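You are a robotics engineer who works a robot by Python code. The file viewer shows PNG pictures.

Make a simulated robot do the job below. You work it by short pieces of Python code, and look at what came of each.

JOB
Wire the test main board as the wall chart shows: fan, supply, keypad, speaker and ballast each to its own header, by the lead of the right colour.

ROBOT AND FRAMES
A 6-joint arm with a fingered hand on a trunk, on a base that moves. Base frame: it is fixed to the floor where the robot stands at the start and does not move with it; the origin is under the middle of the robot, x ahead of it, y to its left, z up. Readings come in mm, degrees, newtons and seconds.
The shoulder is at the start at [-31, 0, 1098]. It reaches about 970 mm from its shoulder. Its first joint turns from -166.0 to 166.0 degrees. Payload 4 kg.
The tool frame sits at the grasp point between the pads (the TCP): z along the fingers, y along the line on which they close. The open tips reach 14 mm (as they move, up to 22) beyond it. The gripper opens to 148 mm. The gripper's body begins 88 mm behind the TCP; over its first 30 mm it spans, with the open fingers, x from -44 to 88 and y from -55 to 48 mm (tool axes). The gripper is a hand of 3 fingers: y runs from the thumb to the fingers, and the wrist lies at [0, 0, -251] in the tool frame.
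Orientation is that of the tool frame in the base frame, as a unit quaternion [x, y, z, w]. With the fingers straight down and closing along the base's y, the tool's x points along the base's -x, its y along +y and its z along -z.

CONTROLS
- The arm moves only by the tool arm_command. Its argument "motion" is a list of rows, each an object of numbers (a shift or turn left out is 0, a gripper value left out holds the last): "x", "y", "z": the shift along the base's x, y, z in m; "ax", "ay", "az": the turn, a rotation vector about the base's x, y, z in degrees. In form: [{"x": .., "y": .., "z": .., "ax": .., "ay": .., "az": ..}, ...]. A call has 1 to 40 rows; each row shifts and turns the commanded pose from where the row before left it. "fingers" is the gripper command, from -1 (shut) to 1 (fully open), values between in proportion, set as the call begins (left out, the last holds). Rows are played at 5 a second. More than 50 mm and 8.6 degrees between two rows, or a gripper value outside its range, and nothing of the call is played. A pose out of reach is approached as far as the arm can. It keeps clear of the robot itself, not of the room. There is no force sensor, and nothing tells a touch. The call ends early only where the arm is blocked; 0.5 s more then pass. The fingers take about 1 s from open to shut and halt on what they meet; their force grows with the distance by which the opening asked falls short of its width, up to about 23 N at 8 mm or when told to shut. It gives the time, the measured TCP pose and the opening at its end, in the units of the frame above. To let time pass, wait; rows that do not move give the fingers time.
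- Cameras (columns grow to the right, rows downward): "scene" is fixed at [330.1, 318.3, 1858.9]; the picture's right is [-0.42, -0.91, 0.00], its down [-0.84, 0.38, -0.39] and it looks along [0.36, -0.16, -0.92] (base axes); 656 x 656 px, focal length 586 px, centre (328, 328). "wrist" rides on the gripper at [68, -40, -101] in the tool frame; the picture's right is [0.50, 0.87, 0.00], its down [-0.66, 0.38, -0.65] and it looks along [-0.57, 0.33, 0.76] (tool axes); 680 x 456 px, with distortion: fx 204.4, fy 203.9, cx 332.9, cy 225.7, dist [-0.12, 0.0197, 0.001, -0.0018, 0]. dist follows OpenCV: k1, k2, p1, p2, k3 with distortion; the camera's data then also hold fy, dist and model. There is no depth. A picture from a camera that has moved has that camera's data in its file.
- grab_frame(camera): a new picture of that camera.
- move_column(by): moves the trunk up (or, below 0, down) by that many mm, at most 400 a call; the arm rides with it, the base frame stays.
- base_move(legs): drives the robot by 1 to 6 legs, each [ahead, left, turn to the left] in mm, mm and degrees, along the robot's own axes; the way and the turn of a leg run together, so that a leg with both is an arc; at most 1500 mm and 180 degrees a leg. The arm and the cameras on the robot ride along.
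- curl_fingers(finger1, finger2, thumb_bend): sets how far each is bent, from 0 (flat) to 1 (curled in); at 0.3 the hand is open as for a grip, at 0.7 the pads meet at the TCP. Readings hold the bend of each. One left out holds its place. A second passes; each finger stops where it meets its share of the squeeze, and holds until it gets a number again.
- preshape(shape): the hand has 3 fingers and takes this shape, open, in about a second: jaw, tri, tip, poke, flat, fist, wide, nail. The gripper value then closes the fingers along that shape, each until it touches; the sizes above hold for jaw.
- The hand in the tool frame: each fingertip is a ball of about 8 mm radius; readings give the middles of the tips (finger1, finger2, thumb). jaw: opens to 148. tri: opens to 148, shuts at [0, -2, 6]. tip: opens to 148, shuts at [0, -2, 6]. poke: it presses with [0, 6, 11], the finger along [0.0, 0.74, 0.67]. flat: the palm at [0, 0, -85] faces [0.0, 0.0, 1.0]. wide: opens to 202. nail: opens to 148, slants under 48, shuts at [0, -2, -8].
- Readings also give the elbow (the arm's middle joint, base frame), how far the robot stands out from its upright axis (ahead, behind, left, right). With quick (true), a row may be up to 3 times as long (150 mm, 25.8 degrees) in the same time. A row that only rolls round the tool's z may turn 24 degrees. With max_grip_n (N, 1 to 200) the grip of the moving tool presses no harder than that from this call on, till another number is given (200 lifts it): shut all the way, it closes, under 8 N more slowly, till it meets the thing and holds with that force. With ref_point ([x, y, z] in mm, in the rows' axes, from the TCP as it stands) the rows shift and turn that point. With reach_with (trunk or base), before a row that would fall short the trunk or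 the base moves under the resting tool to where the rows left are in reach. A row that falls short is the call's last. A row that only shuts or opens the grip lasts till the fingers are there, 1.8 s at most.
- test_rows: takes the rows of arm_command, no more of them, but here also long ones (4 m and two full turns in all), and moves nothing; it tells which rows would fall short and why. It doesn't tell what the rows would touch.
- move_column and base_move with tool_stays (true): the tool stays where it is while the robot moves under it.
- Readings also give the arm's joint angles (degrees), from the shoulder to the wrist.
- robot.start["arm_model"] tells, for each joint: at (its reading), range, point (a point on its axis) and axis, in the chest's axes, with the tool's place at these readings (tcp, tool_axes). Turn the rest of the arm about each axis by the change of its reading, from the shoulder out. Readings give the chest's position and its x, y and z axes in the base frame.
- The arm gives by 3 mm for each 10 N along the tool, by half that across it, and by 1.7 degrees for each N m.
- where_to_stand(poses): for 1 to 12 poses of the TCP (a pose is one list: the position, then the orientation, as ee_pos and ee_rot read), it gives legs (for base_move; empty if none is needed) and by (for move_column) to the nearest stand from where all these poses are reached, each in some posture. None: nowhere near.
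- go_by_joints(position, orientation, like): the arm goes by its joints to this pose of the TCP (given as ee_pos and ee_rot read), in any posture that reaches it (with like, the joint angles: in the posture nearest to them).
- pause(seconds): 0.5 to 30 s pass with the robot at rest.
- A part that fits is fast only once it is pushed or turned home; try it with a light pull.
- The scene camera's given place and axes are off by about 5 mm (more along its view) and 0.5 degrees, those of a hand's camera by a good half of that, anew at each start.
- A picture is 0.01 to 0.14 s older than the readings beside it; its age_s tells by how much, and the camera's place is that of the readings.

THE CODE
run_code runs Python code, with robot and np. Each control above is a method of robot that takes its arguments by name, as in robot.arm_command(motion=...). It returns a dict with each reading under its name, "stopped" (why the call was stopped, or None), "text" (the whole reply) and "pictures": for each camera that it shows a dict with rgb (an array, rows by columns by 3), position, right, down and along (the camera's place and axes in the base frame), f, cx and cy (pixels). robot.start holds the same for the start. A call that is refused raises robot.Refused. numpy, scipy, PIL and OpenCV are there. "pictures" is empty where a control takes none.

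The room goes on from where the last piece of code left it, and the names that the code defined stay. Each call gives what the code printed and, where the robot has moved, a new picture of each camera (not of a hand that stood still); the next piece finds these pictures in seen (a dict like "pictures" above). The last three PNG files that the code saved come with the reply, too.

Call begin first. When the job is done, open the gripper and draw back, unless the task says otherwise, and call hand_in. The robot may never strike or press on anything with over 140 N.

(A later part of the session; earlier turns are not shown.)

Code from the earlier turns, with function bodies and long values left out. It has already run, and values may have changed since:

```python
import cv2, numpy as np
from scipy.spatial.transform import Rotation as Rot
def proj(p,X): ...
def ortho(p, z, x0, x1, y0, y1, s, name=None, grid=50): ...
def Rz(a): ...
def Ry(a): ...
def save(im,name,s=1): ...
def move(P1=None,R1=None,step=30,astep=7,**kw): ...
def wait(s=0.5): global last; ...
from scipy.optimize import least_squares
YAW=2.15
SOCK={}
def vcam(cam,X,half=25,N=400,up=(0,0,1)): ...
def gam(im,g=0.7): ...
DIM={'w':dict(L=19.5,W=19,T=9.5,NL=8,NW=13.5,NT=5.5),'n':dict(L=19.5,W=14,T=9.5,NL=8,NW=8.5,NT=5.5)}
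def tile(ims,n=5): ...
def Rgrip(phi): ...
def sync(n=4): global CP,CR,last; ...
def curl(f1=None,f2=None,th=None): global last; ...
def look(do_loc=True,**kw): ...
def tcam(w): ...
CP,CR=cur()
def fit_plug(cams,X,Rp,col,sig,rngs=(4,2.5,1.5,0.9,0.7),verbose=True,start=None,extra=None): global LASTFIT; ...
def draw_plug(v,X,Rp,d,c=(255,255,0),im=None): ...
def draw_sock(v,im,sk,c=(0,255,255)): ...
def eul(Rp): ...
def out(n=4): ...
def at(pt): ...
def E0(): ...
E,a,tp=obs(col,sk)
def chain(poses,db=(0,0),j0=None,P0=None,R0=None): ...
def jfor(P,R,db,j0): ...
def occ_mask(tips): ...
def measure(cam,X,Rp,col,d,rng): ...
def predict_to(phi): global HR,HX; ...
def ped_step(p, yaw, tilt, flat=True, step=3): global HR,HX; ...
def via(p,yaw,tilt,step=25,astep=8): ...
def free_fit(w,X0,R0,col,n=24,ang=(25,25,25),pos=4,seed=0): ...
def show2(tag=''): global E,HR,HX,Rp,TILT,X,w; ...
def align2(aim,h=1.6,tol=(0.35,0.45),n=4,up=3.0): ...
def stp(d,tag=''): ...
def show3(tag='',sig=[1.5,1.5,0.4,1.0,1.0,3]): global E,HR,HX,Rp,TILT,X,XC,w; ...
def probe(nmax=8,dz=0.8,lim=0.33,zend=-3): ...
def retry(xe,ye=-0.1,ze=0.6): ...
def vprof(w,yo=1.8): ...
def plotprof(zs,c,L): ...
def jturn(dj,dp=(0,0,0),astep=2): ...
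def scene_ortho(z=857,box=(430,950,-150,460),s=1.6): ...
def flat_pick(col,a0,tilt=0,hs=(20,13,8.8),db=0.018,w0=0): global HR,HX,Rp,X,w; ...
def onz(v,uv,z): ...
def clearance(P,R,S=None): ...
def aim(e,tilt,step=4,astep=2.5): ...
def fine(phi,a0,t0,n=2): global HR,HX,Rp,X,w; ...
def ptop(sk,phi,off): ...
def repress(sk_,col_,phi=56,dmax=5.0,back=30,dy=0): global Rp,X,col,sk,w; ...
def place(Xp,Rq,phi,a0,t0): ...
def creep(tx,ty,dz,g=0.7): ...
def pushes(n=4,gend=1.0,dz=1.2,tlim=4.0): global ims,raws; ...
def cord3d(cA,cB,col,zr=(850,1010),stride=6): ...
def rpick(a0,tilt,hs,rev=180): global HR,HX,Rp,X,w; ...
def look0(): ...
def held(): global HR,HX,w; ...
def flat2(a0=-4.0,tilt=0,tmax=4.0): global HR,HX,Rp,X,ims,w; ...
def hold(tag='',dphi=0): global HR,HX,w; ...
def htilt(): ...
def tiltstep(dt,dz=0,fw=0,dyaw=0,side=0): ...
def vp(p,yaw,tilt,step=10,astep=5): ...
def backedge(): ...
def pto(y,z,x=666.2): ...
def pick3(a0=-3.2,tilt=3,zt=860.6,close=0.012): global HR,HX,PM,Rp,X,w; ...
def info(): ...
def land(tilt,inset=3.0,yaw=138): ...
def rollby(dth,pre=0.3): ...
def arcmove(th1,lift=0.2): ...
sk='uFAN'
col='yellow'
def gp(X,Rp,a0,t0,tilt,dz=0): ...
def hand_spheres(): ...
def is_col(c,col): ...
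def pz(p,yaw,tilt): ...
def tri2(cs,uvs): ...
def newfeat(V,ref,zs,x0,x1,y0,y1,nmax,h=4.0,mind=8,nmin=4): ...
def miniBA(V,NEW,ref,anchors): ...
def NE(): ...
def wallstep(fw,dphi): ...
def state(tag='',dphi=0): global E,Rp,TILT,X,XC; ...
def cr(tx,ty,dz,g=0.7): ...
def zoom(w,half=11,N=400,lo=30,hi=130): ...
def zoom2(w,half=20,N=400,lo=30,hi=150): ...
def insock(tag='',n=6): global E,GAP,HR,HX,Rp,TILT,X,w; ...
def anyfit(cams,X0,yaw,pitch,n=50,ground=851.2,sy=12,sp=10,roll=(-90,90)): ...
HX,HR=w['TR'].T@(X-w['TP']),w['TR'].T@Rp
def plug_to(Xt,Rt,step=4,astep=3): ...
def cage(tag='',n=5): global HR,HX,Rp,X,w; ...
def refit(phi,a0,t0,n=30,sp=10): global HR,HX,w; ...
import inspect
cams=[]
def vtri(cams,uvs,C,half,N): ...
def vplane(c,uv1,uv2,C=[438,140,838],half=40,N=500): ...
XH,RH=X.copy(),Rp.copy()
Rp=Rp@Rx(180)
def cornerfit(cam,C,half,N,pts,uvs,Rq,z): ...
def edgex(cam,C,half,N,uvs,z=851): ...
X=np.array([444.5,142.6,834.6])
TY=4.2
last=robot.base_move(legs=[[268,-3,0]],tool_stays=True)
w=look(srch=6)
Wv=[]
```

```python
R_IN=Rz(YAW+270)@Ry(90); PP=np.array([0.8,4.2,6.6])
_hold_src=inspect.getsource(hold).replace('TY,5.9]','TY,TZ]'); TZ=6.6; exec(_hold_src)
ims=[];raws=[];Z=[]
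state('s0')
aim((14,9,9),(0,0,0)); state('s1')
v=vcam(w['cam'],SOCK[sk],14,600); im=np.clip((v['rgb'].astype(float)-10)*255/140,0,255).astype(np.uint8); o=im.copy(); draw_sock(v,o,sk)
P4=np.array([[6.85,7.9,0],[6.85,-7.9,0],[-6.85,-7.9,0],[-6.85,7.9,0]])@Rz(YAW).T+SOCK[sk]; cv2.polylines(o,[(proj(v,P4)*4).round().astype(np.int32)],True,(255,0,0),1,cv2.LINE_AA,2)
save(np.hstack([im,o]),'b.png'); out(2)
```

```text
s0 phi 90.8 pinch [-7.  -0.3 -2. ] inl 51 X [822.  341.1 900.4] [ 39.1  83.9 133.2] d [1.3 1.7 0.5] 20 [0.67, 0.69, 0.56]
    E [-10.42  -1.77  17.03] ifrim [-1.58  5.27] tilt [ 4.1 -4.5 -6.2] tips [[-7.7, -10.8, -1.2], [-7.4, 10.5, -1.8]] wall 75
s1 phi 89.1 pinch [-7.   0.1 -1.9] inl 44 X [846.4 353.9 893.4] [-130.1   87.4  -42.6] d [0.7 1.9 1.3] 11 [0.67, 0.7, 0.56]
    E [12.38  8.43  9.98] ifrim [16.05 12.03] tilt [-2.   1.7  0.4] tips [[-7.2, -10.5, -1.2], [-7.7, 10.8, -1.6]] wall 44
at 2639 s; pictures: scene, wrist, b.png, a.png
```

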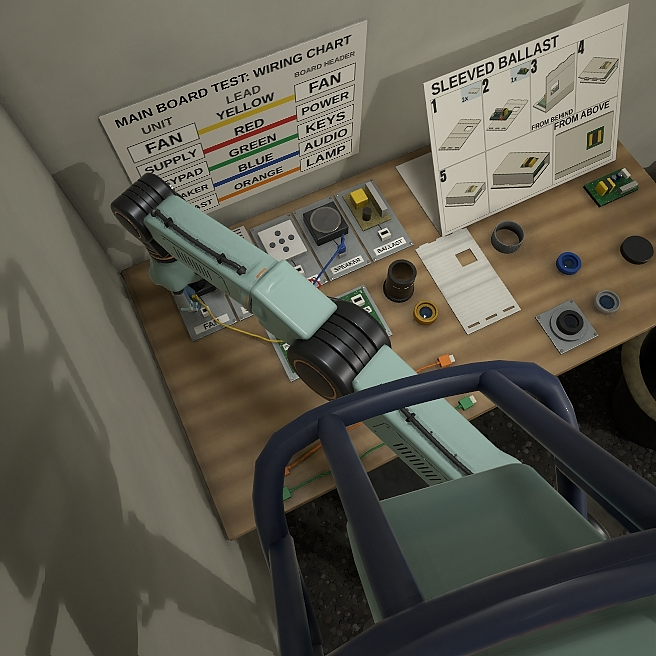

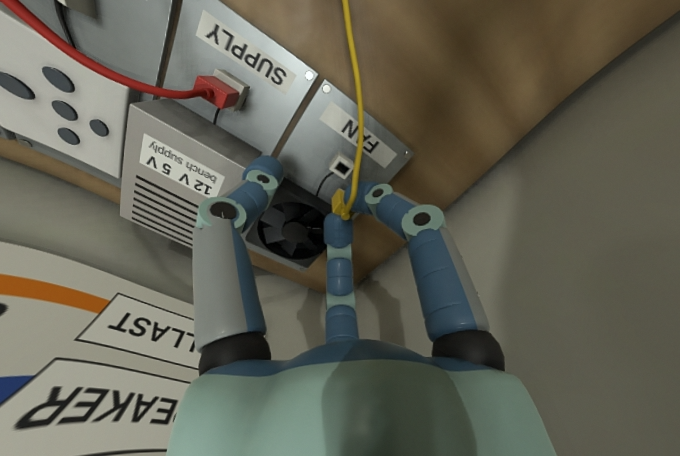

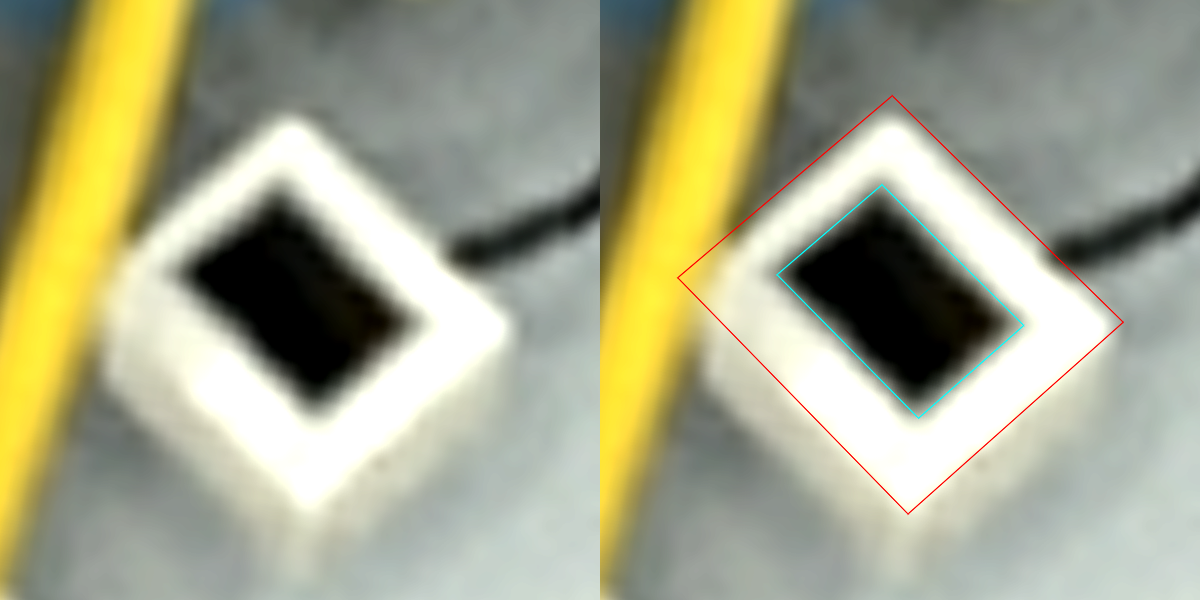

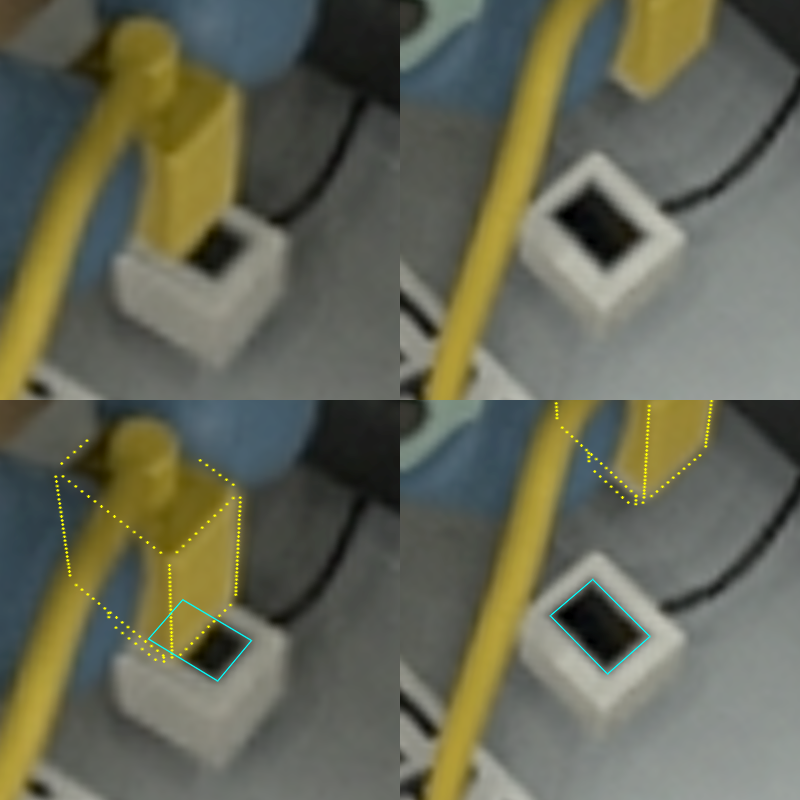

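```python
TC=[];TM=[]
def holdm(k=4):
    global HX,HR,E,TILT,X,Rp,XC
    mx=np.mean(TM[-8:]); m=np.array([mx,TY,TZ]); ex=lambda X,R:[((m-X)@R[:,1])/0.25]
    HX,HR=fit_plug(TC[-k:],HX,HR,col,[2,1.5,2,4,6,4],(1.5,0.9,0.7,0.6),verbose=False,extra=ex)
    X,Rp=at(HX),w['TR']@HR; N=X+Rp[:,0]*17.68; E=Rz(-YAW)@(N-SOCK[sk]); TILT=Rot.from_matrix(Rp@R_IN.T).as_rotvec(degrees=True)
    r=N-w['cam']['position']; XC=Rz(-YAW)@(N+r*(SOCK[sk][2]-N[2])/r[2]-SOCK[sk])
    print('  M: E',E.round(2),'ifrim',XC[:2].round(2),'tilt',TILT.round(1),'HX',HX.round(2),'nose',(HX+HR[:,0]*17.68).round(2),'inl',LASTFIT['inl'],'/',LASTFIT['n'],'mx %.2f'%mx)
def st(tag='',k=4):
    state(tag); TC.append(tcam(w)); TM.append(np.mean([t[0] for t in last['fingertips'][:2]])); print('     single nose',(HX+HR[:,0]*17.68).round(2)); holdm(k)
ims=[];raws=[]
st('a'); aim((8,5,7),(0,0,0)); st('b'); aim((3,3,5),(0,0,0)); st('c'); aim((0,0,4),(0,0,0)); st('d')
out(4); save(zoom(w,12,500),'b.png')
```

```text
a phi 89.1 pinch [-7.   0.  -1.9] inl 47 X [846.4 354.  893.3] [-133.2   87.2  -45.8] d [0.7 1.9 1.3] 11 [0.67, 0.7, 0.56]
    E [12.34  8.48  9.9 ] ifrim [15.98 12.05] tilt [-2.   1.9  0.4] tips [[-7.2, -10.6, -1.2], [-7.9, 10.8, -1.6]] wall 44
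     single nose [ 0.74  1.94 31.27]
  M: E [12.31  8.48  9.84] ifrim [15.93 12.02] tilt [-2.1  2.1  0.5] HX [ 1.49  2.23 13.68] nose [ 0.76  1.93 31.34] inl 46 / 62 mx 1.60
b phi 90.0 pinch [-7.1 -0.1 -2.1] inl 53 X [841.9 349.  890.6] [ 111.7   89.1 -160.4] d [1.  1.4 1.5] 14 [0.67, 0.7, 0.56]
    E [8.14 4.55 7.19] ifrim [11.12  7.47] tilt [ 0.9  0.3 -0.1] tips [[-7.2, -10.6, -1.4], [-7.9, 10.7, -1.9]] wall 57
     single nose [ 0.78  2.07 31.33]
  M: E [8.07 4.46 7.34] ifrim [11.1   7.44] tilt [ 0.7  0.4 -0.3] HX [ 1.54  2.06 13.51] nose [ 0.87  2.   31.18] inl 96 / 131 mx 1.60
c phi 90.3 pinch [-6.6 -0.  -2.2] inl 43 X [836.2 347.7 888.3] [ 88.   89.5 177.4] d [0.6 1.6 1.1] 15 [0.67, 0.7, 0.56]
    E [2.55 3.31 4.93] ifrim [4.61 5.25] tilt [ 0.5 -0.  -1.5] tips [[-6.8, -10.6, -1.2], [-7.5, 10.7, -2.3]] wall 55
     single nose [ 0.87  2.08 30.91]
  M: E [2.62 3.26 4.75] ifrim [4.6  5.12] tilt [ 0.2 -0.1 -0.6] HX [ 1.54  2.03 13.43] nose [ 0.8   2.02 31.09] inl 135 / 186 mx 1.60
d phi 90.2 pinch [-6.9 -0.1 -2. ] inl 45 X [834.6 344.7 887.4] [ 15.2  88.5 102.5] d [1.1 1.7 1.2] 14 [0.67, 0.7, 0.56]
    E [1.26 0.37 3.94] ifrim [2.9  1.93] tilt [ 0.4 -1.5  0.6] tips [[-7.3, -10.7, -1.3], [-7.5, 10.7, -1.8]] wall 58
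     single nose [ 0.08  2.23 31.16]
  M: E [0.67 0.13 3.99] ifrim [2.32 1.7 ] tilt [ 0.  -0.3  0.1] HX [ 1.48  2.07 13.47] nose [ 0.69  2.06 31.14] inl 184 / 251 mx 1.60
at 2642 s; pictures: scene, wrist, a.png, b.png
```

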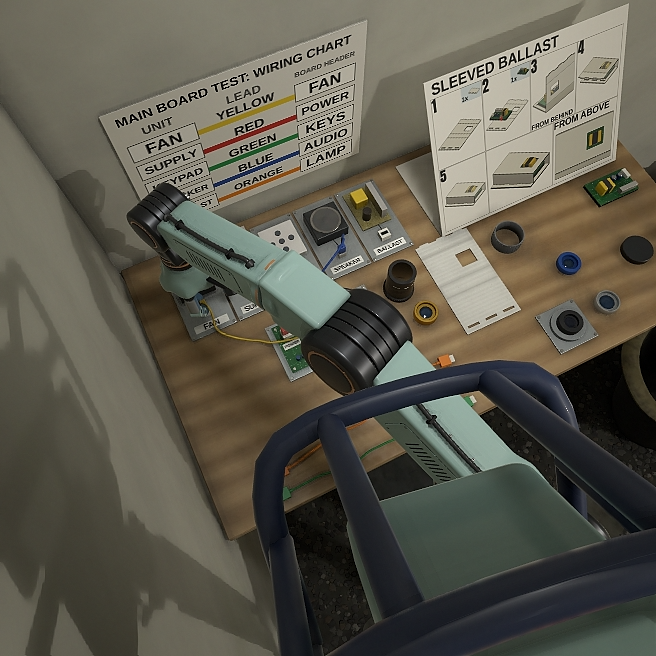

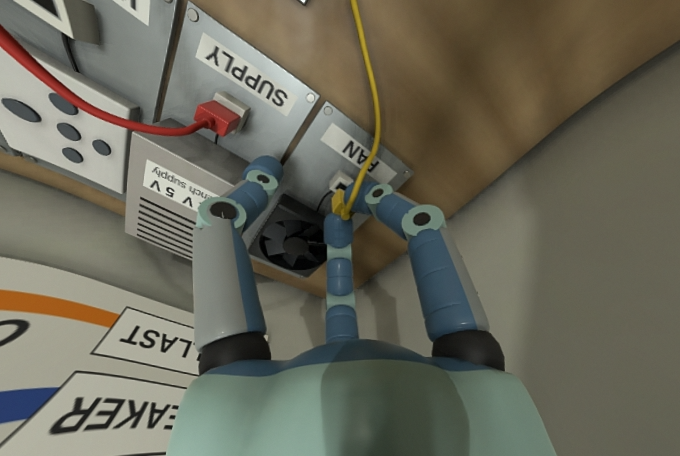

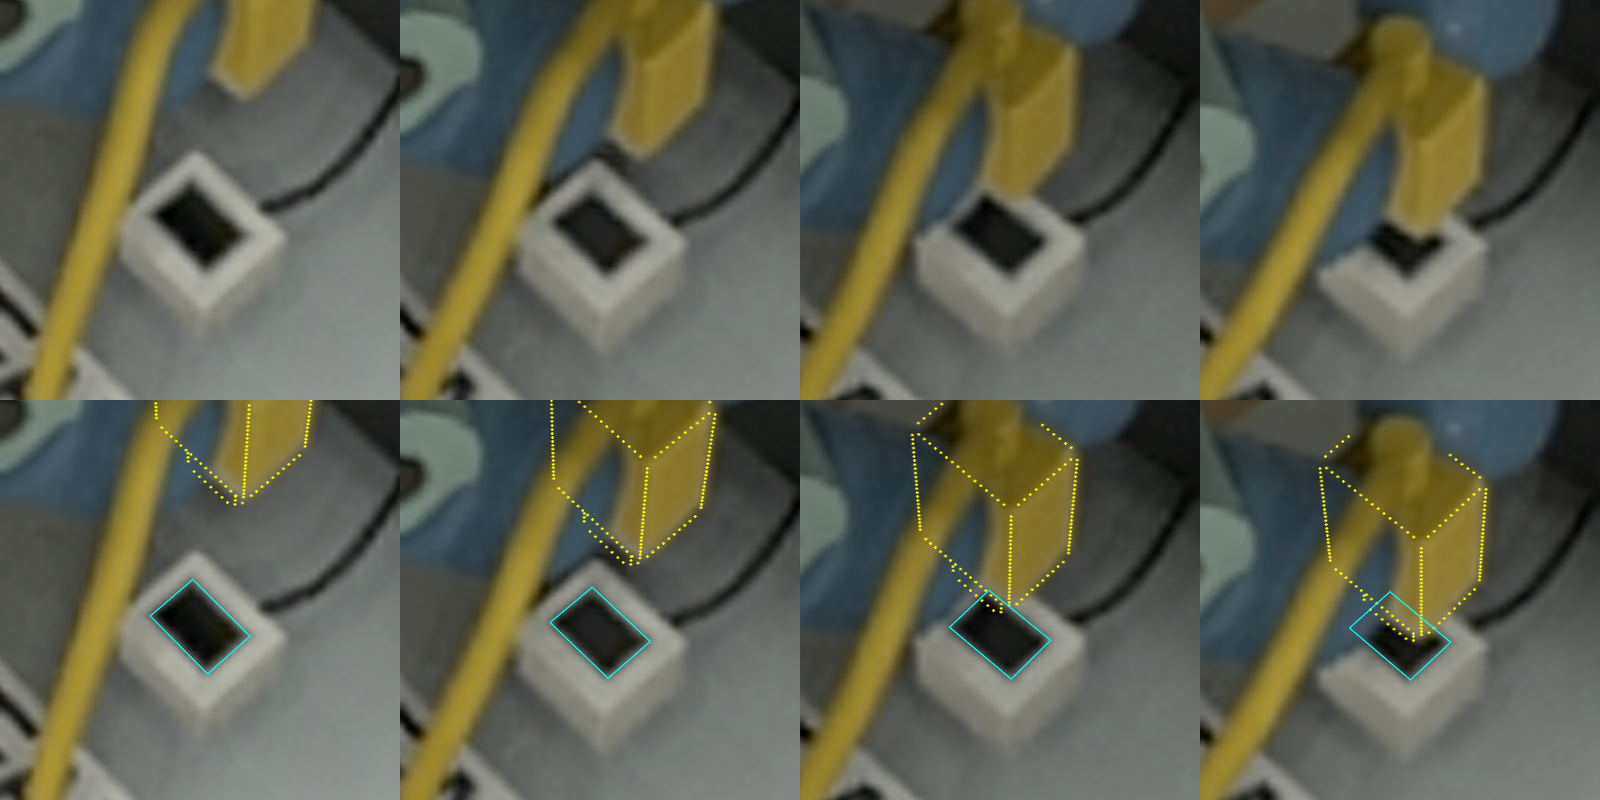

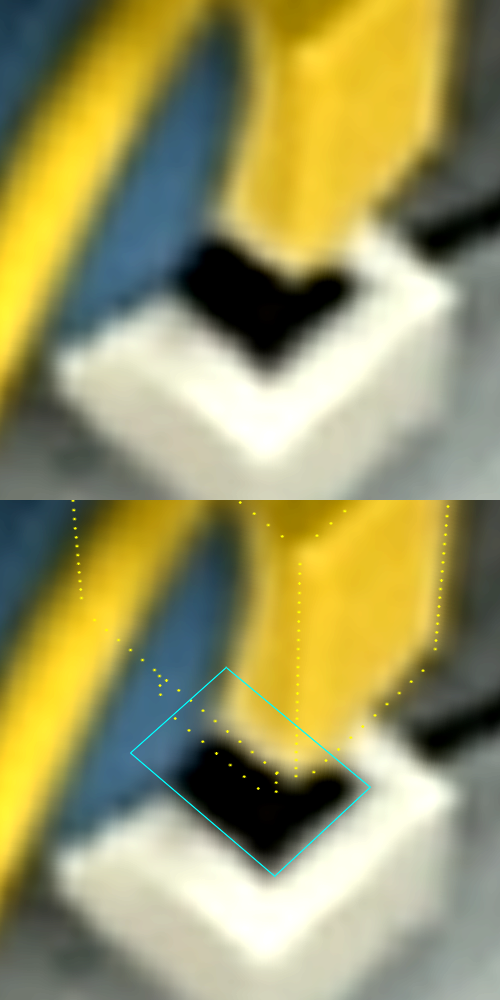

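```python
ims=[];raws=[];Z=[]
def cr2(tx,ty,dz,g=0.75,k=4):
    move(CP+Rz(YAW)@[g*(tx-E[0]),g*(ty-E[1]),dz]); wait(); st('cr',k); Z.append(zoom(w,12,400))
cr2(-0.5,-0.2,-1.5); cr2(-0.5,-0.2,-1.2); cr2(-0.5,-0.2,-0.9); cr2(-0.5,-0.2,-0.9)
save(tile(Z,4),'a.png')
```

```text
cr phi 90.4 pinch [-7. -0. -2.] inl 49 X [832.6 344.2 885.4] [173.1  88.2 -98.9] d [0.4 1.5 0.8] 14 [0.67, 0.7, 0.56]
    E [-1.79 -0.08  2.02] ifrim [-0.97  0.72] tilt [ 0.2  1.8 -0.2] tips [[-6.8, -10.6, -1.1], [-8.2, 10.7, -1.9]] wall 58
     single nose [ 1.54  2.39 31.3 ]
  M: E [-1.04 -0.26  2.09] ifrim [-0.18  0.57] tilt [0.1 0.  0.2] HX [ 1.52  2.12 13.53] nose [ 0.82  2.13 31.2 ] inl 182 / 255 mx 1.60
cr phi 89.6 pinch [-6.9 -0.1 -2. ] inl 49 X [832.6 344.1 884.3] [-151.1   89.1  -63.3] d [-0.2  1.3  0.8] 15 [0.67, 0.7, 0.56]
    E [-1.46 -0.38  0.9 ] ifrim [-1.09 -0.03] tilt [-0.4  0.8  0. ] tips [[-6.8, -10.7, -1.1], [-7.9, 10.6, -1.8]] wall 58
     single nose [ 1.05  2.08 31.13]
  M: E [-1.36 -0.25  0.94] ifrim [-0.98  0.12] tilt [ 0.2  0.3 -0.3] HX [ 1.56  2.15 13.42] nose [ 0.95  2.2  31.09] inl 183 / 257 mx 1.60
cr phi 90.7 pinch [-6.6 -0.4 -2.3] inl 60 X [833.  344.1 884.2] [ 159.5   88.3 -112.6] d [-0.2  1.6  1.3] 14 [0.67, 0.7, 0.56]
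    E [-1.3  -0.09  0.78] ifrim [-0.98  0.22] tilt [ 0.6  1.6 -0. ] tips [[-6.0, -10.9, -0.2], [-7.8, 10.4, -1.9]] wall 58
     single nose [ 1.5   2.16 30.86]
  M: E [-1.03 -0.01  0.53] ifrim [-0.81  0.2 ] tilt [0.2 1.  0. ] HX [ 1.62  2.1  13.42] nose [ 1.21  2.2  31.09] inl 193 / 277 mx 1.66
cr phi 89.1 pinch [-6.7 -0.4 -2.5] inl 53 X [833.3 344.1 883.8] [-160.1   85.5  -71.8] d [0.  2.1 1.8] 14 [0.67, 0.7, 0.56]
    E [-1.87 -0.75  0.47] ifrim [-1.68 -0.57] tilt [-1.5  4.2 -0.4] tips [[-5.6, -10.9, -0.2], [-8.4, 10.4, -2.1]] wall 58
     single nose [ 2.79  1.31 30.9 ]
  M: E [-2.82 -1.79  0.06] ifrim [-2.8  -1.77] tilt [-4.4  6.1  0.5] HX [ 2.49  1.47 13.77] nose [ 3.84  0.38 31.36] inl 198 / 268 mx 1.70
at 2646 s; pictures: scene, wrist, a.png
```

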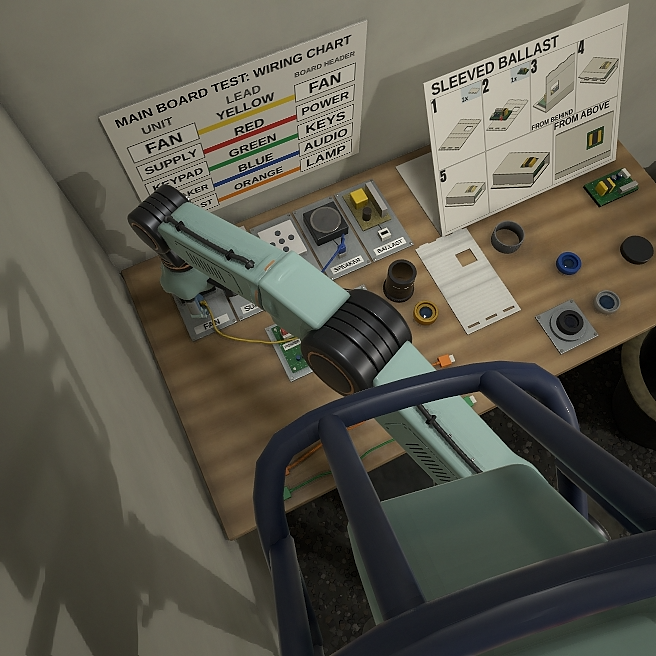

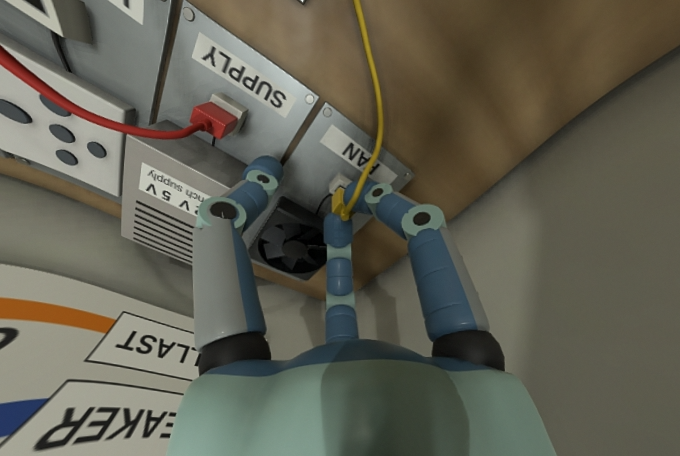

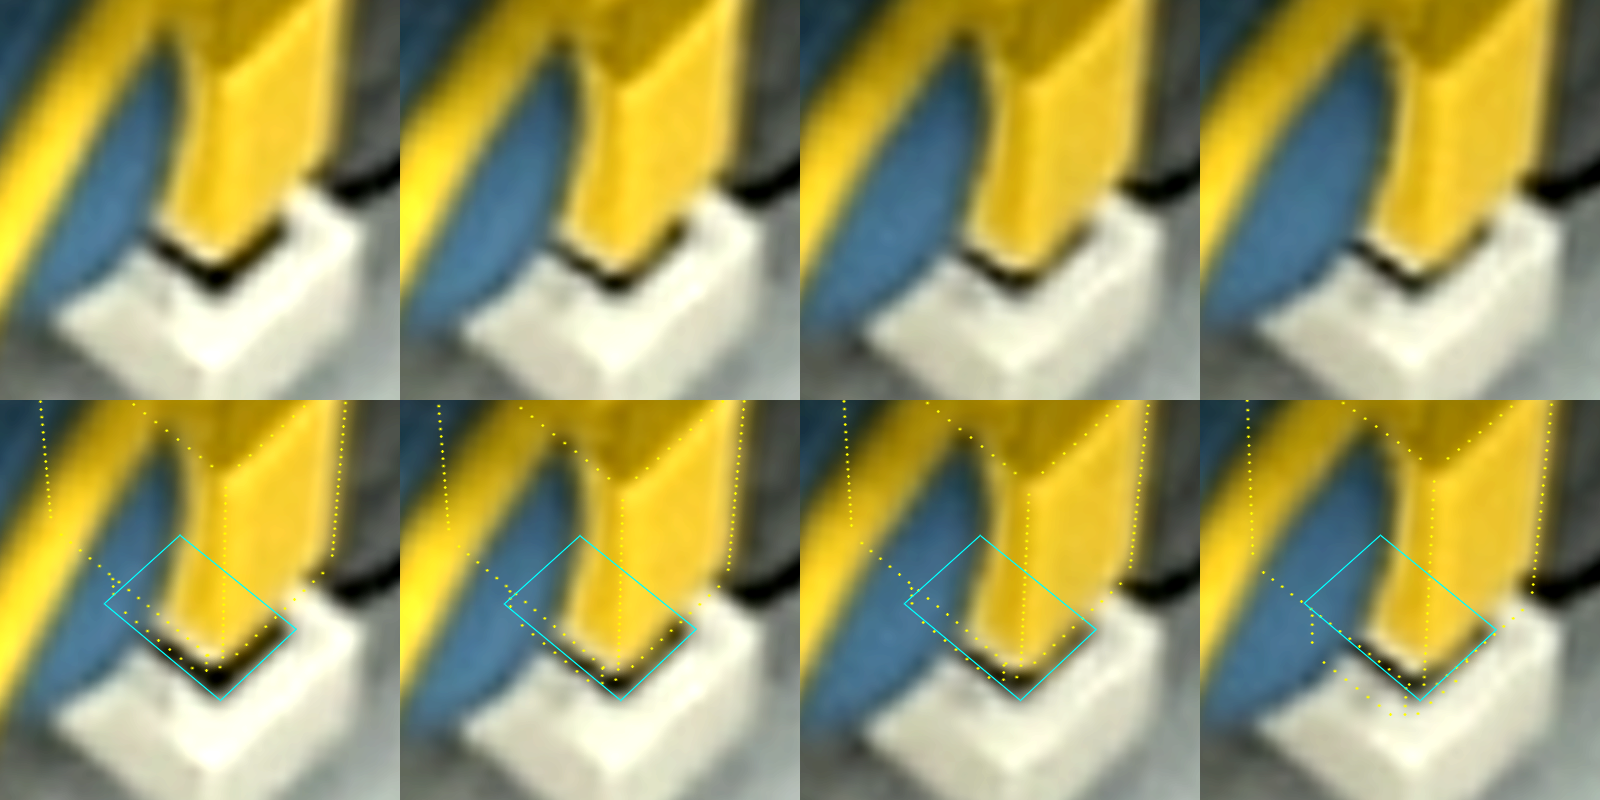

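```python
move(CP+[0,0,3.5]); move(CP+[4,3,1.5]); wait(); w=look(verbose=False); print(w['d'].round(2),last['fingertips'],eul(CR@Rgrip(0)))
tc=tcam(w); v=vcam(tc,[1.5,2,14],17,800,(0,0,-1)); im=np.clip((v['rgb'].astype(float)-10)*255/160,0,255).astype(np.uint8); v['rgb']=im.copy()
HX=np.array([1.52,2.12,13.5]); a_=np.array([0.82,2.13,31.2])-HX; a_/=np.linalg.norm(a_); 
HR=Rot.align_vectors([a_,[-1,0.05,0]],[[1,0,0],[0,1,0]],weights=[100,1])[0].as_matrix()
HX,HR=fit_plug([tc],HX,HR,col,[1,1,1,4,1,1],(1.2,0.8,0.6),verbose=False); print(HX,HR.round(3))
o=draw_plug(v,HX,HR,DIM['s']); th=np.linspace(0,6.28,40)
for a0 in (-16.1,-9.97):
    for u in proj(v,HX+np.c_[np.full(40,a0),2.9*np.cos(th),2.9*np.sin(th)]@HR.T): cv2.circle(o,(int(u[0]),int(u[1])),1,(255,0,255),-1)
save(np.hstack([im,o]),'a.png'); VV=v
```

```text
[ 0.68  2.32 -0.28 -0.19 -0.07 -0.  ] [[12.7, 3.2, 7.3], [-9.6, 3.9, 5.8], [-0.1, -51.1, 11.5]] [-81.6   0.2  -2.3]
[ 1.43  2.01 13.77] [[-0.04 -1.    0.04]
 [-0.   -0.04 -1.  ]
 [ 1.   -0.04 -0.  ]]
at 2648 s; pictures: scene, wrist, a.png
```

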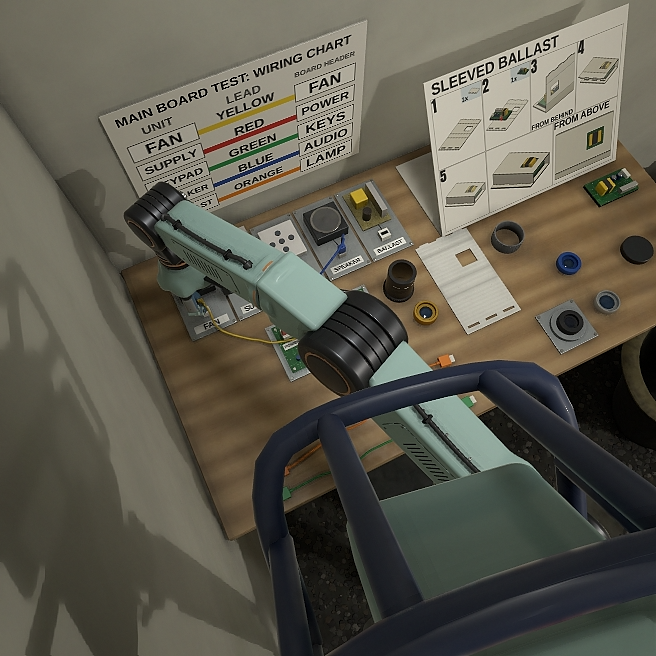

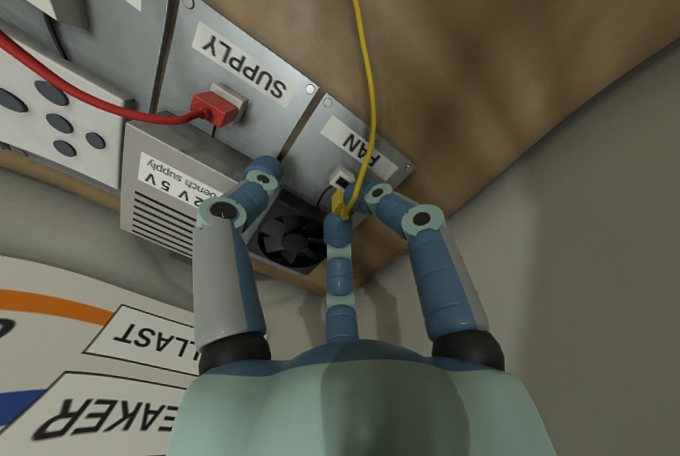

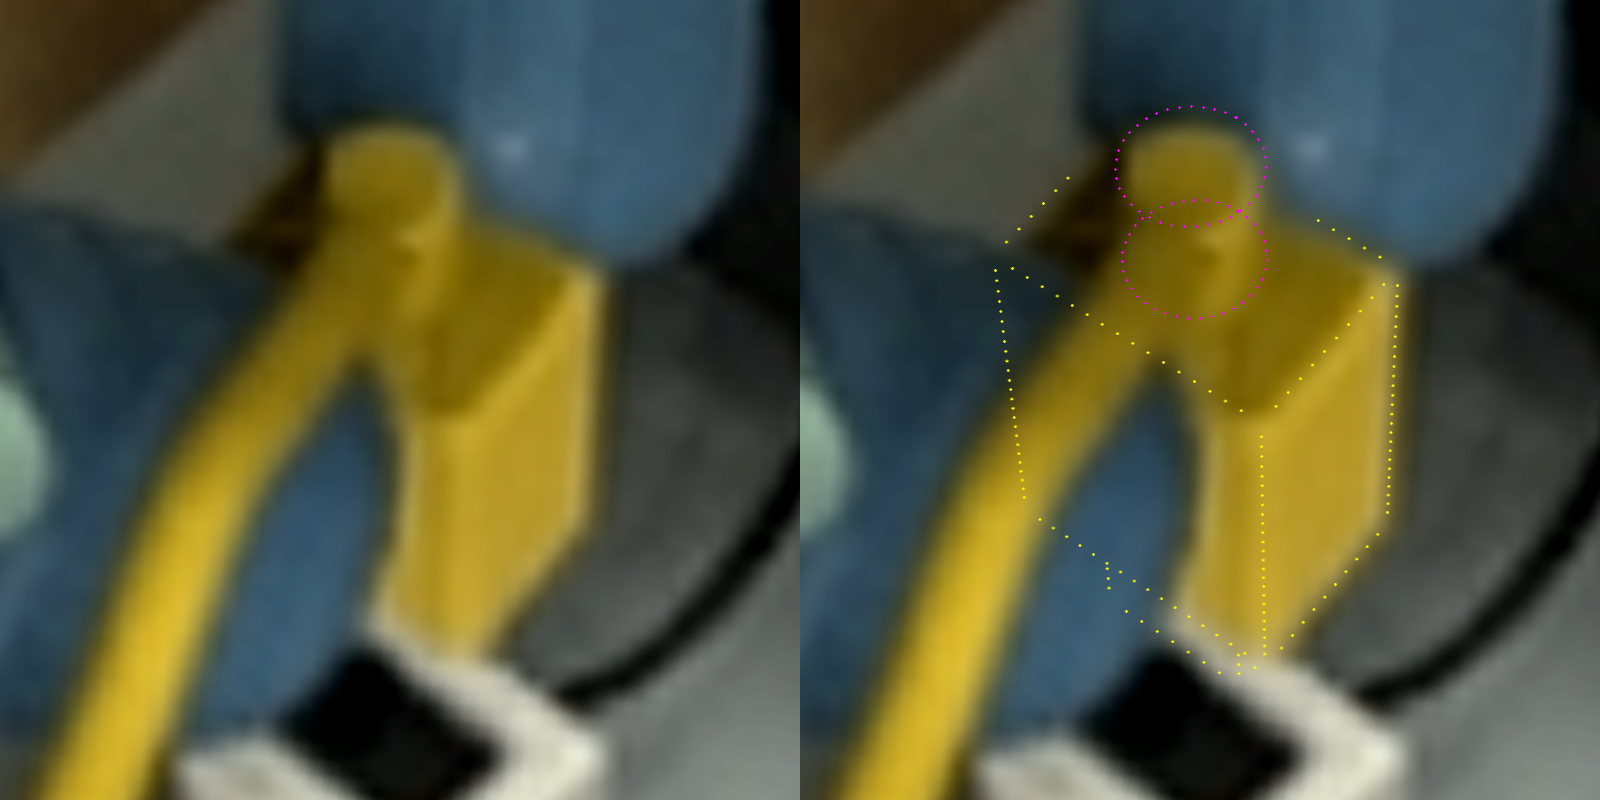

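```python
pts=np.array([[-16.1,0,0],[-9.97,-4.8,6.93],[-9.97,4.8,6.93],[-9.97,-4.8,-6.93],[9.97,-4.8,6.93],[9.97,4.8,6.93]])
uvs=np.array([(389,183),(456,424),(604,272),(212,250),(468,670),(592,527)],float); wt=np.array([1,1,1,0.5,1,1])[:,None]
def f(x):
    R=HR@Rot.from_rotvec(x[3:],degrees=True).as_matrix(); X_=HX+x[:3]
    return np.r_[((proj(VV,pts@R.T+X_)-uvs)*wt).ravel()/5,((np.array([1.55,3.8,6.6])-X_)@R[:,1])/0.4]
s=least_squares(f,np.zeros(6)); HXm=HX+s.x[:3]; HRm=HR@Rot.from_rotvec(s.x[3:],degrees=True).as_matrix(); print(s.x.round(2),(s.fun*5).round(0)); print(HXm.round(2),HRm.round(3),'nose',(HXm+HRm[:,0]*17.68).round(2))
print('cov',np.sqrt(np.diag(np.linalg.inv(s.jac.T@s.jac))).round(2))
# calibrate the boot length on the hanging views
for c in cams:
    v=vcam(c,XH,22,400); v['rgb']=gam(v['rgb'],0.7); o=draw_plug(v,XH,RH,DIM['s'])
    for u in proj(v,XH+np.c_[np.full(40,-16.1),2.9*np.cos(th),2.9*np.sin(th)]@RH.T): cv2.circle(o,(int(u[0]),int(u[1])),1,(255,0,255),-1)
    Z.append(o)
save(tile(Z[-3:],3),'b.png')
save(draw_plug(VV,HXm,HRm,DIM['s']),'a.png')
```

```text
[-0.71  0.37  1.34  1.16 -0.05  0.63] [  2.  -9.   2.   9.   0.   0. -12.   4.  -3.   3.   3.  -3.  -6.]
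[ 0.72  2.38 15.11] [[-0.05 -1.    0.06]
 [-0.   -0.06 -1.  ]
 [ 1.   -0.05 -0.  ]] nose [-0.15  2.33 32.77]
cov [0.4  0.28 0.74 1.08 0.58 0.61]
at 2648 s; pictures: b.png, a.png
```

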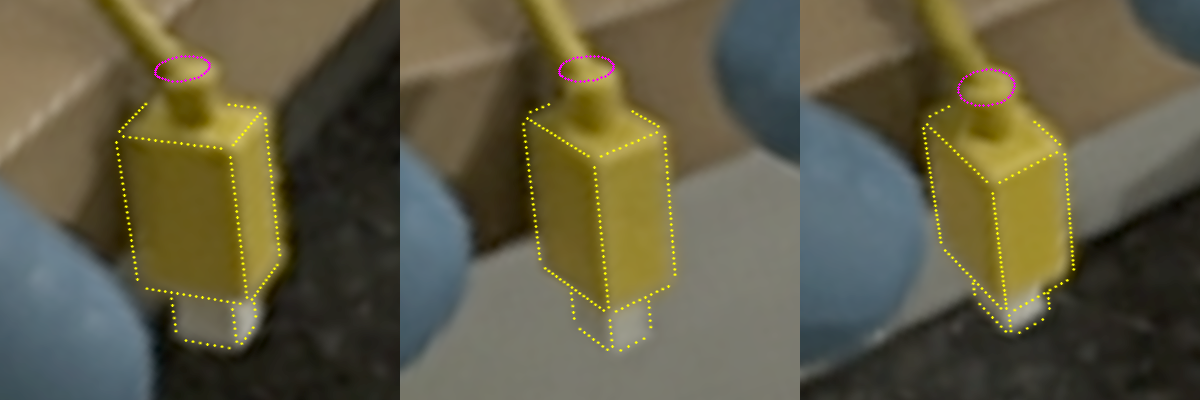

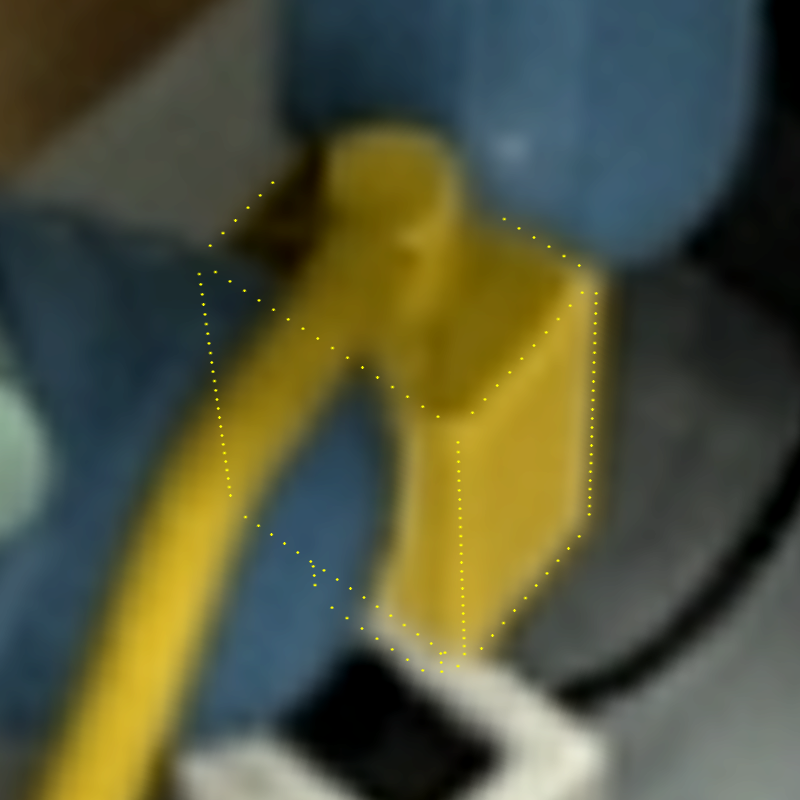

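```python
def yimg(w):
    v=vcam(tcam(w),[1.5,2,14],17,340,(0,0,-1)); f=v['rgb'].astype(np.float32); return cv2.GaussianBlur(((f[...,0]+f[...,1])/2-f[...,2])/(f.sum(2)+60),(0,0),2)
Y0=yimg(w)
def shift(w):
    Y=yimg(w); o=[]
    for (r0,r1,c0,c1) in ((40,140,130,275),(190,300,190,275)):
        T=Y0[r0:r1,c0:c1]; m=cv2.matchTemplate(Y[r0-35:r1+35,c0-35:c1+35],T,cv2.TM_CCOEFF_NORMED); r,c=np.unravel_index(m.argmax(),m.shape); o.append(((c-35)/10,(r-35)/10))
    return o
HX,HR=0.5*(HX+HXm),HRm.copy()
def fx(tag=''):
    global w,E,TILT,XC,X,Rp
    w=look(verbose=False,skip=('s'+sk,)); X,Rp=at(HX),w['TR']@HR; N=X+Rp[:,0]*17.68; E=Rz(-YAW)@(N-SOCK[sk]); TILT=Rot.from_matrix(Rp@R_IN.T).as_rotvec(degrees=True)
    r=N-w['cam']['position']; XC=Rz(-YAW)@(N+r*(SOCK[sk][2]-N[2])/r[2]-SOCK[sk])
    print(tag,'E',E.round(2),'ifrim',XC[:2].round(2),'tilt',TILT.round(1),'shift',shift(w),'d',w['d'][:3].round(1),w['nf'],last['fingertips'][:2]); Z.append(zoom(w,12,400))
def cr3(tx,ty,dz,g=0.75):
    move(CP+Rz(YAW)@[g*(tx-E[0]),g*(ty-E[1]),dz]); wait(); fx('cr')
Z=[]; fx(); aim((-0.6,-0.2,2.5),(0,0,0)); fx(); Z=[]
cr3(-0.6,-0.2,-1.2); cr3(-0.6,-0.2,-1.0); cr3(-0.6,-0.2,-1.0); cr3(-0.6,-0.2,-1.0)
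save(tile(Z,4),'a.png')
```

```text
E [5.37 3.45 2.06] ifrim [6.22 4.26] tilt [-0.1 -0.5  3.1] shift [(np.float64(0.0), np.float64(0.0)), (np.float64(0.0), np.float64(0.0))] d [ 0.7  2.3 -0.3] 12 [[12.7, 3.2, 7.3], [-9.6, 3.9, 5.8]]
 E [-0.68 -0.01  2.71] ifrim [0.48 1.  ] tilt [ 0.2 -0.1 -0. ] shift [(np.float64(0.0), np.float64(0.0)), (np.float64(-0.1), np.float64(0.2))] d [ 0.5  2.4 -0.1] 16 [[12.7, 3.2, 7.3], [-9.6, 3.9, 5.8]]
cr E [-0.28  0.88  0.87] ifrim [0.09 1.21] tilt [ 0.1 -0.1 -0. ] shift [(np.float64(0.0), np.float64(-0.1)), (np.float64(-0.1), np.float64(0.4))] d [ 0.8  3.5 -0.7] 14 [[12.7, 3.2, 7.3], [-9.6, 3.9, 5.8]]
cr E [-0.02 -0.42  0.37] ifrim [ 0.14 -0.28] tilt [ 0.1 -0.2  0. ] shift [(np.float64(0.1), np.float64(0.0)), (np.float64(-0.8), np.float64(0.1))] d [ 1.3  3.  -0.2] 14 [[12.7, 3.2, 7.3], [-9.6, 3.9, 5.8]]
cr E [-0.15 -0.42 -0.07] ifrim [-0.17 -0.45] tilt [ 0.1 -0.1  0. ] shift [(np.float64(0.1), np.float64(0.0)), (np.float64(-0.8), np.float64(-0.1))] d [1.7 2.9 0.4] 14 [[12.7, 3.2, 7.3], [-9.6, 3.9, 5.8]]
cr E [-0.27 -0.46 -0.26] ifrim [-0.39 -0.56] tilt [ 0.1 -0.1 -0. ] shift [(np.float64(0.1), np.float64(-0.1)), (np.float64(-0.7), np.float64(-0.2))] d [1.9 2.7 1.2] 14 [[12.7, 3.2, 7.3], [-9.6, 3.9, 5.8]]
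at 2653 s; pictures: scene, wrist, a.png
```

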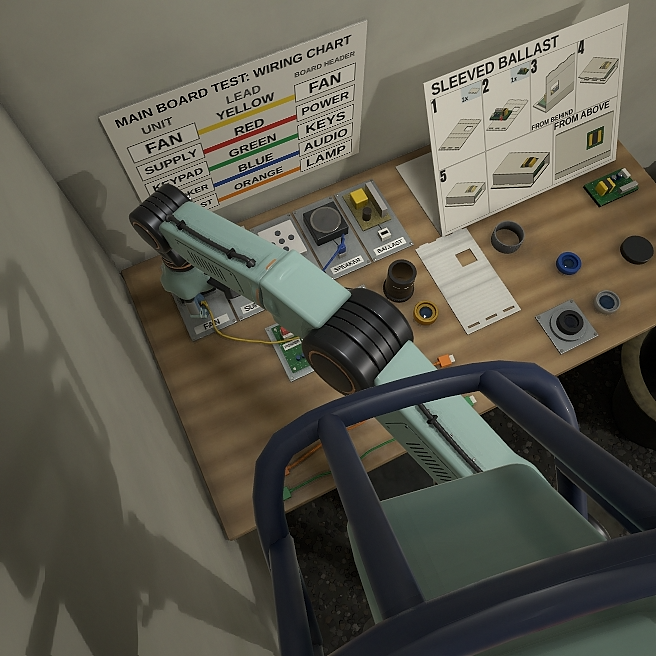

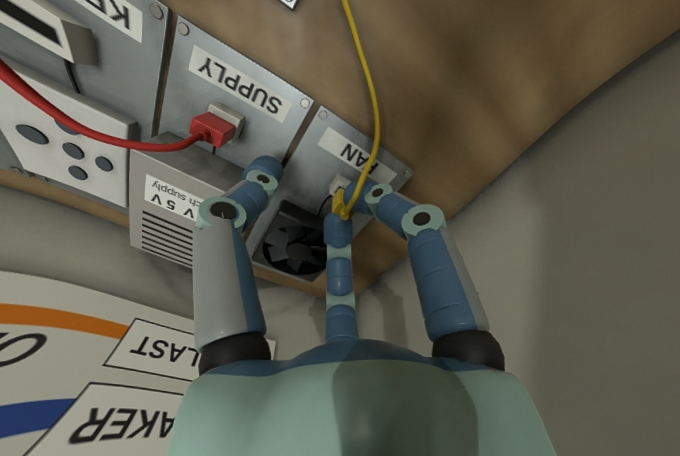

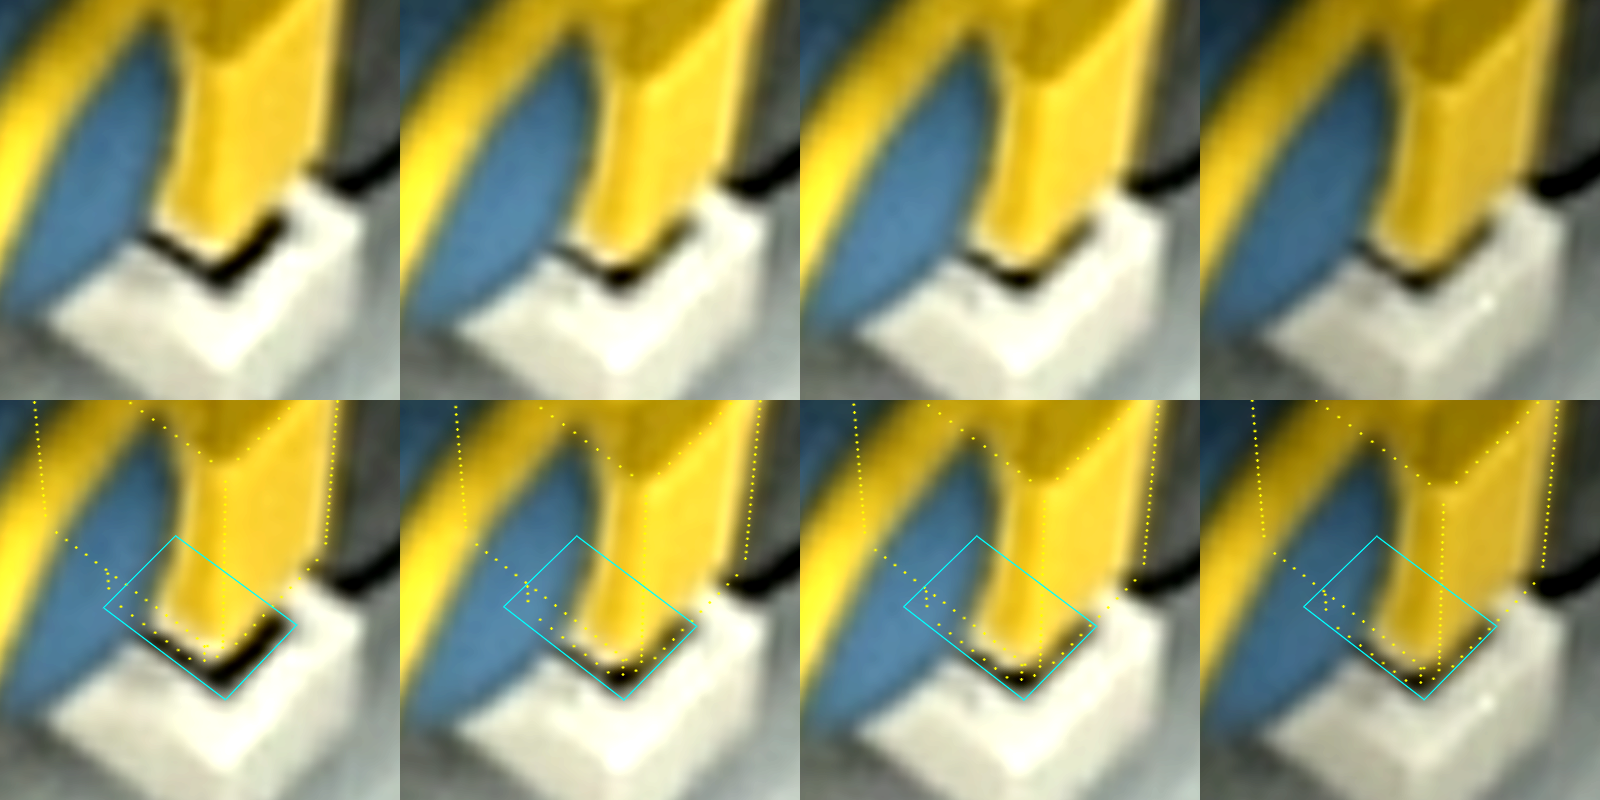

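```python
def rimprof(w):
    cam=w['cam']; f=cam['rgb'].astype(np.float32); L=f[...,0]*0.5+f[...,1]*0.5
    def samp(P,ch):
        uv=proj(cam,P@Rz(YAW).T+SOCK[sk]).astype(np.float32); return cv2.remap(ch,uv[:,0][None],uv[:,1][None],cv2.INTER_CUBIC)[0]
    xs=np.arange(-6,1.01,0.5); ys=np.arange(-7.5,-0.49,0.5)
    px=np.mean([samp(np.c_[xs,np.full(len(xs),y),0*xs],L) for y in np.arange(-2.5,0.1,0.5)],0); pb=np.mean([samp(np.c_[xs,np.full(len(xs),y),0*xs],f[...,2].copy()) for y in np.arange(-2.5,0.1,0.5)],0)
    py=np.mean([samp(np.c_[np.full(len(ys),x),ys,0*ys],L) for x in np.arange(-0.5,2.1,0.5)],0)
    print('x',xs); print('L',px.round(0)); print('B',pb.round(0)); print('y',ys); print('L',py.round(0))
rimprof(w)
move(CP+[0,0,1.2]); wait(); Z=[]; fx('unload'); rimprof(w)
o=ortho(w['cam'],865.7,826,842,335,353,40,grid=0); o=np.clip((o.astype(float)-10)*255/170,0,255).astype(np.uint8)
P4=np.array([[3.35,4.85,0],[3.35,-4.85,0],[-3.35,-4.85,0],[-3.35,4.85,0]])@Rz(YAW).T+SOCK[sk]; o2=o.copy(); cv2.polylines(o2,[np.c_[(353-P4[:,1])*40,(842-P4[:,0])*40].astype(np.int32)],True,(0,255,255),1)
save(np.hstack([o,o2]),'a.png')
```

```text
x [-6.  -5.5 -5.  -4.5 -4.  -3.5 -3.  -2.5 -2.  -1.5 -1.  -0.5  0.   0.5  1. ]
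L [ 88.  86.  88.  87.  75.  55.  50.  74.  94. 100. 100.  99. 100. 100. 101.]
B [81. 80. 83. 82. 70. 48. 39. 54. 63. 54. 42. 33. 28. 27. 26.]
y [-7.5 -7.  -6.5 -6.  -5.5 -5.  -4.5 -4.  -3.5 -3.  -2.5 -2.  -1.5 -1.  -0.5]
L [116. 114. 113. 110.  94.  70.  58.  70.  91. 105. 109. 107. 104.  99.  95.]
unload E [-0.37 -0.45  0.01] ifrim [-0.37 -0.44] tilt [ 0.1 -0.1 -0. ] shift [(np.float64(0.1), np.float64(0.0)), (np.float64(-0.7), np.float64(-0.2))] d [1.8 2.7 0.2] 14 [[12.7, 3.2, 7.3], [-9.6, 3.9, 5.8]]
x [-6.  -5.5 -5.  -4.5 -4.  -3.5 -3.  -2.5 -2.  -1.5 -1.  -0.5  0.   0.5  1. ]
L [ 98.  97. 100.  97.  82.  60.  55.  80. 102. 107. 106. 106. 107. 108. 109.]
B [91. 90. 93. 91. 77. 54. 43. 59. 69. 59. 45. 35. 32. 31. 31.]
y [-7.5 -7.  -6.5 -6.  -5.5 -5.  -4.5 -4.  -3.5 -3.  -2.5 -2.  -1.5 -1.  -0.5]
L [125. 122. 121. 118. 102.  75.  58.  68.  91. 109. 115. 114. 110. 107. 103.]
at 2654 s; pictures: scene, wrist, a.png
```

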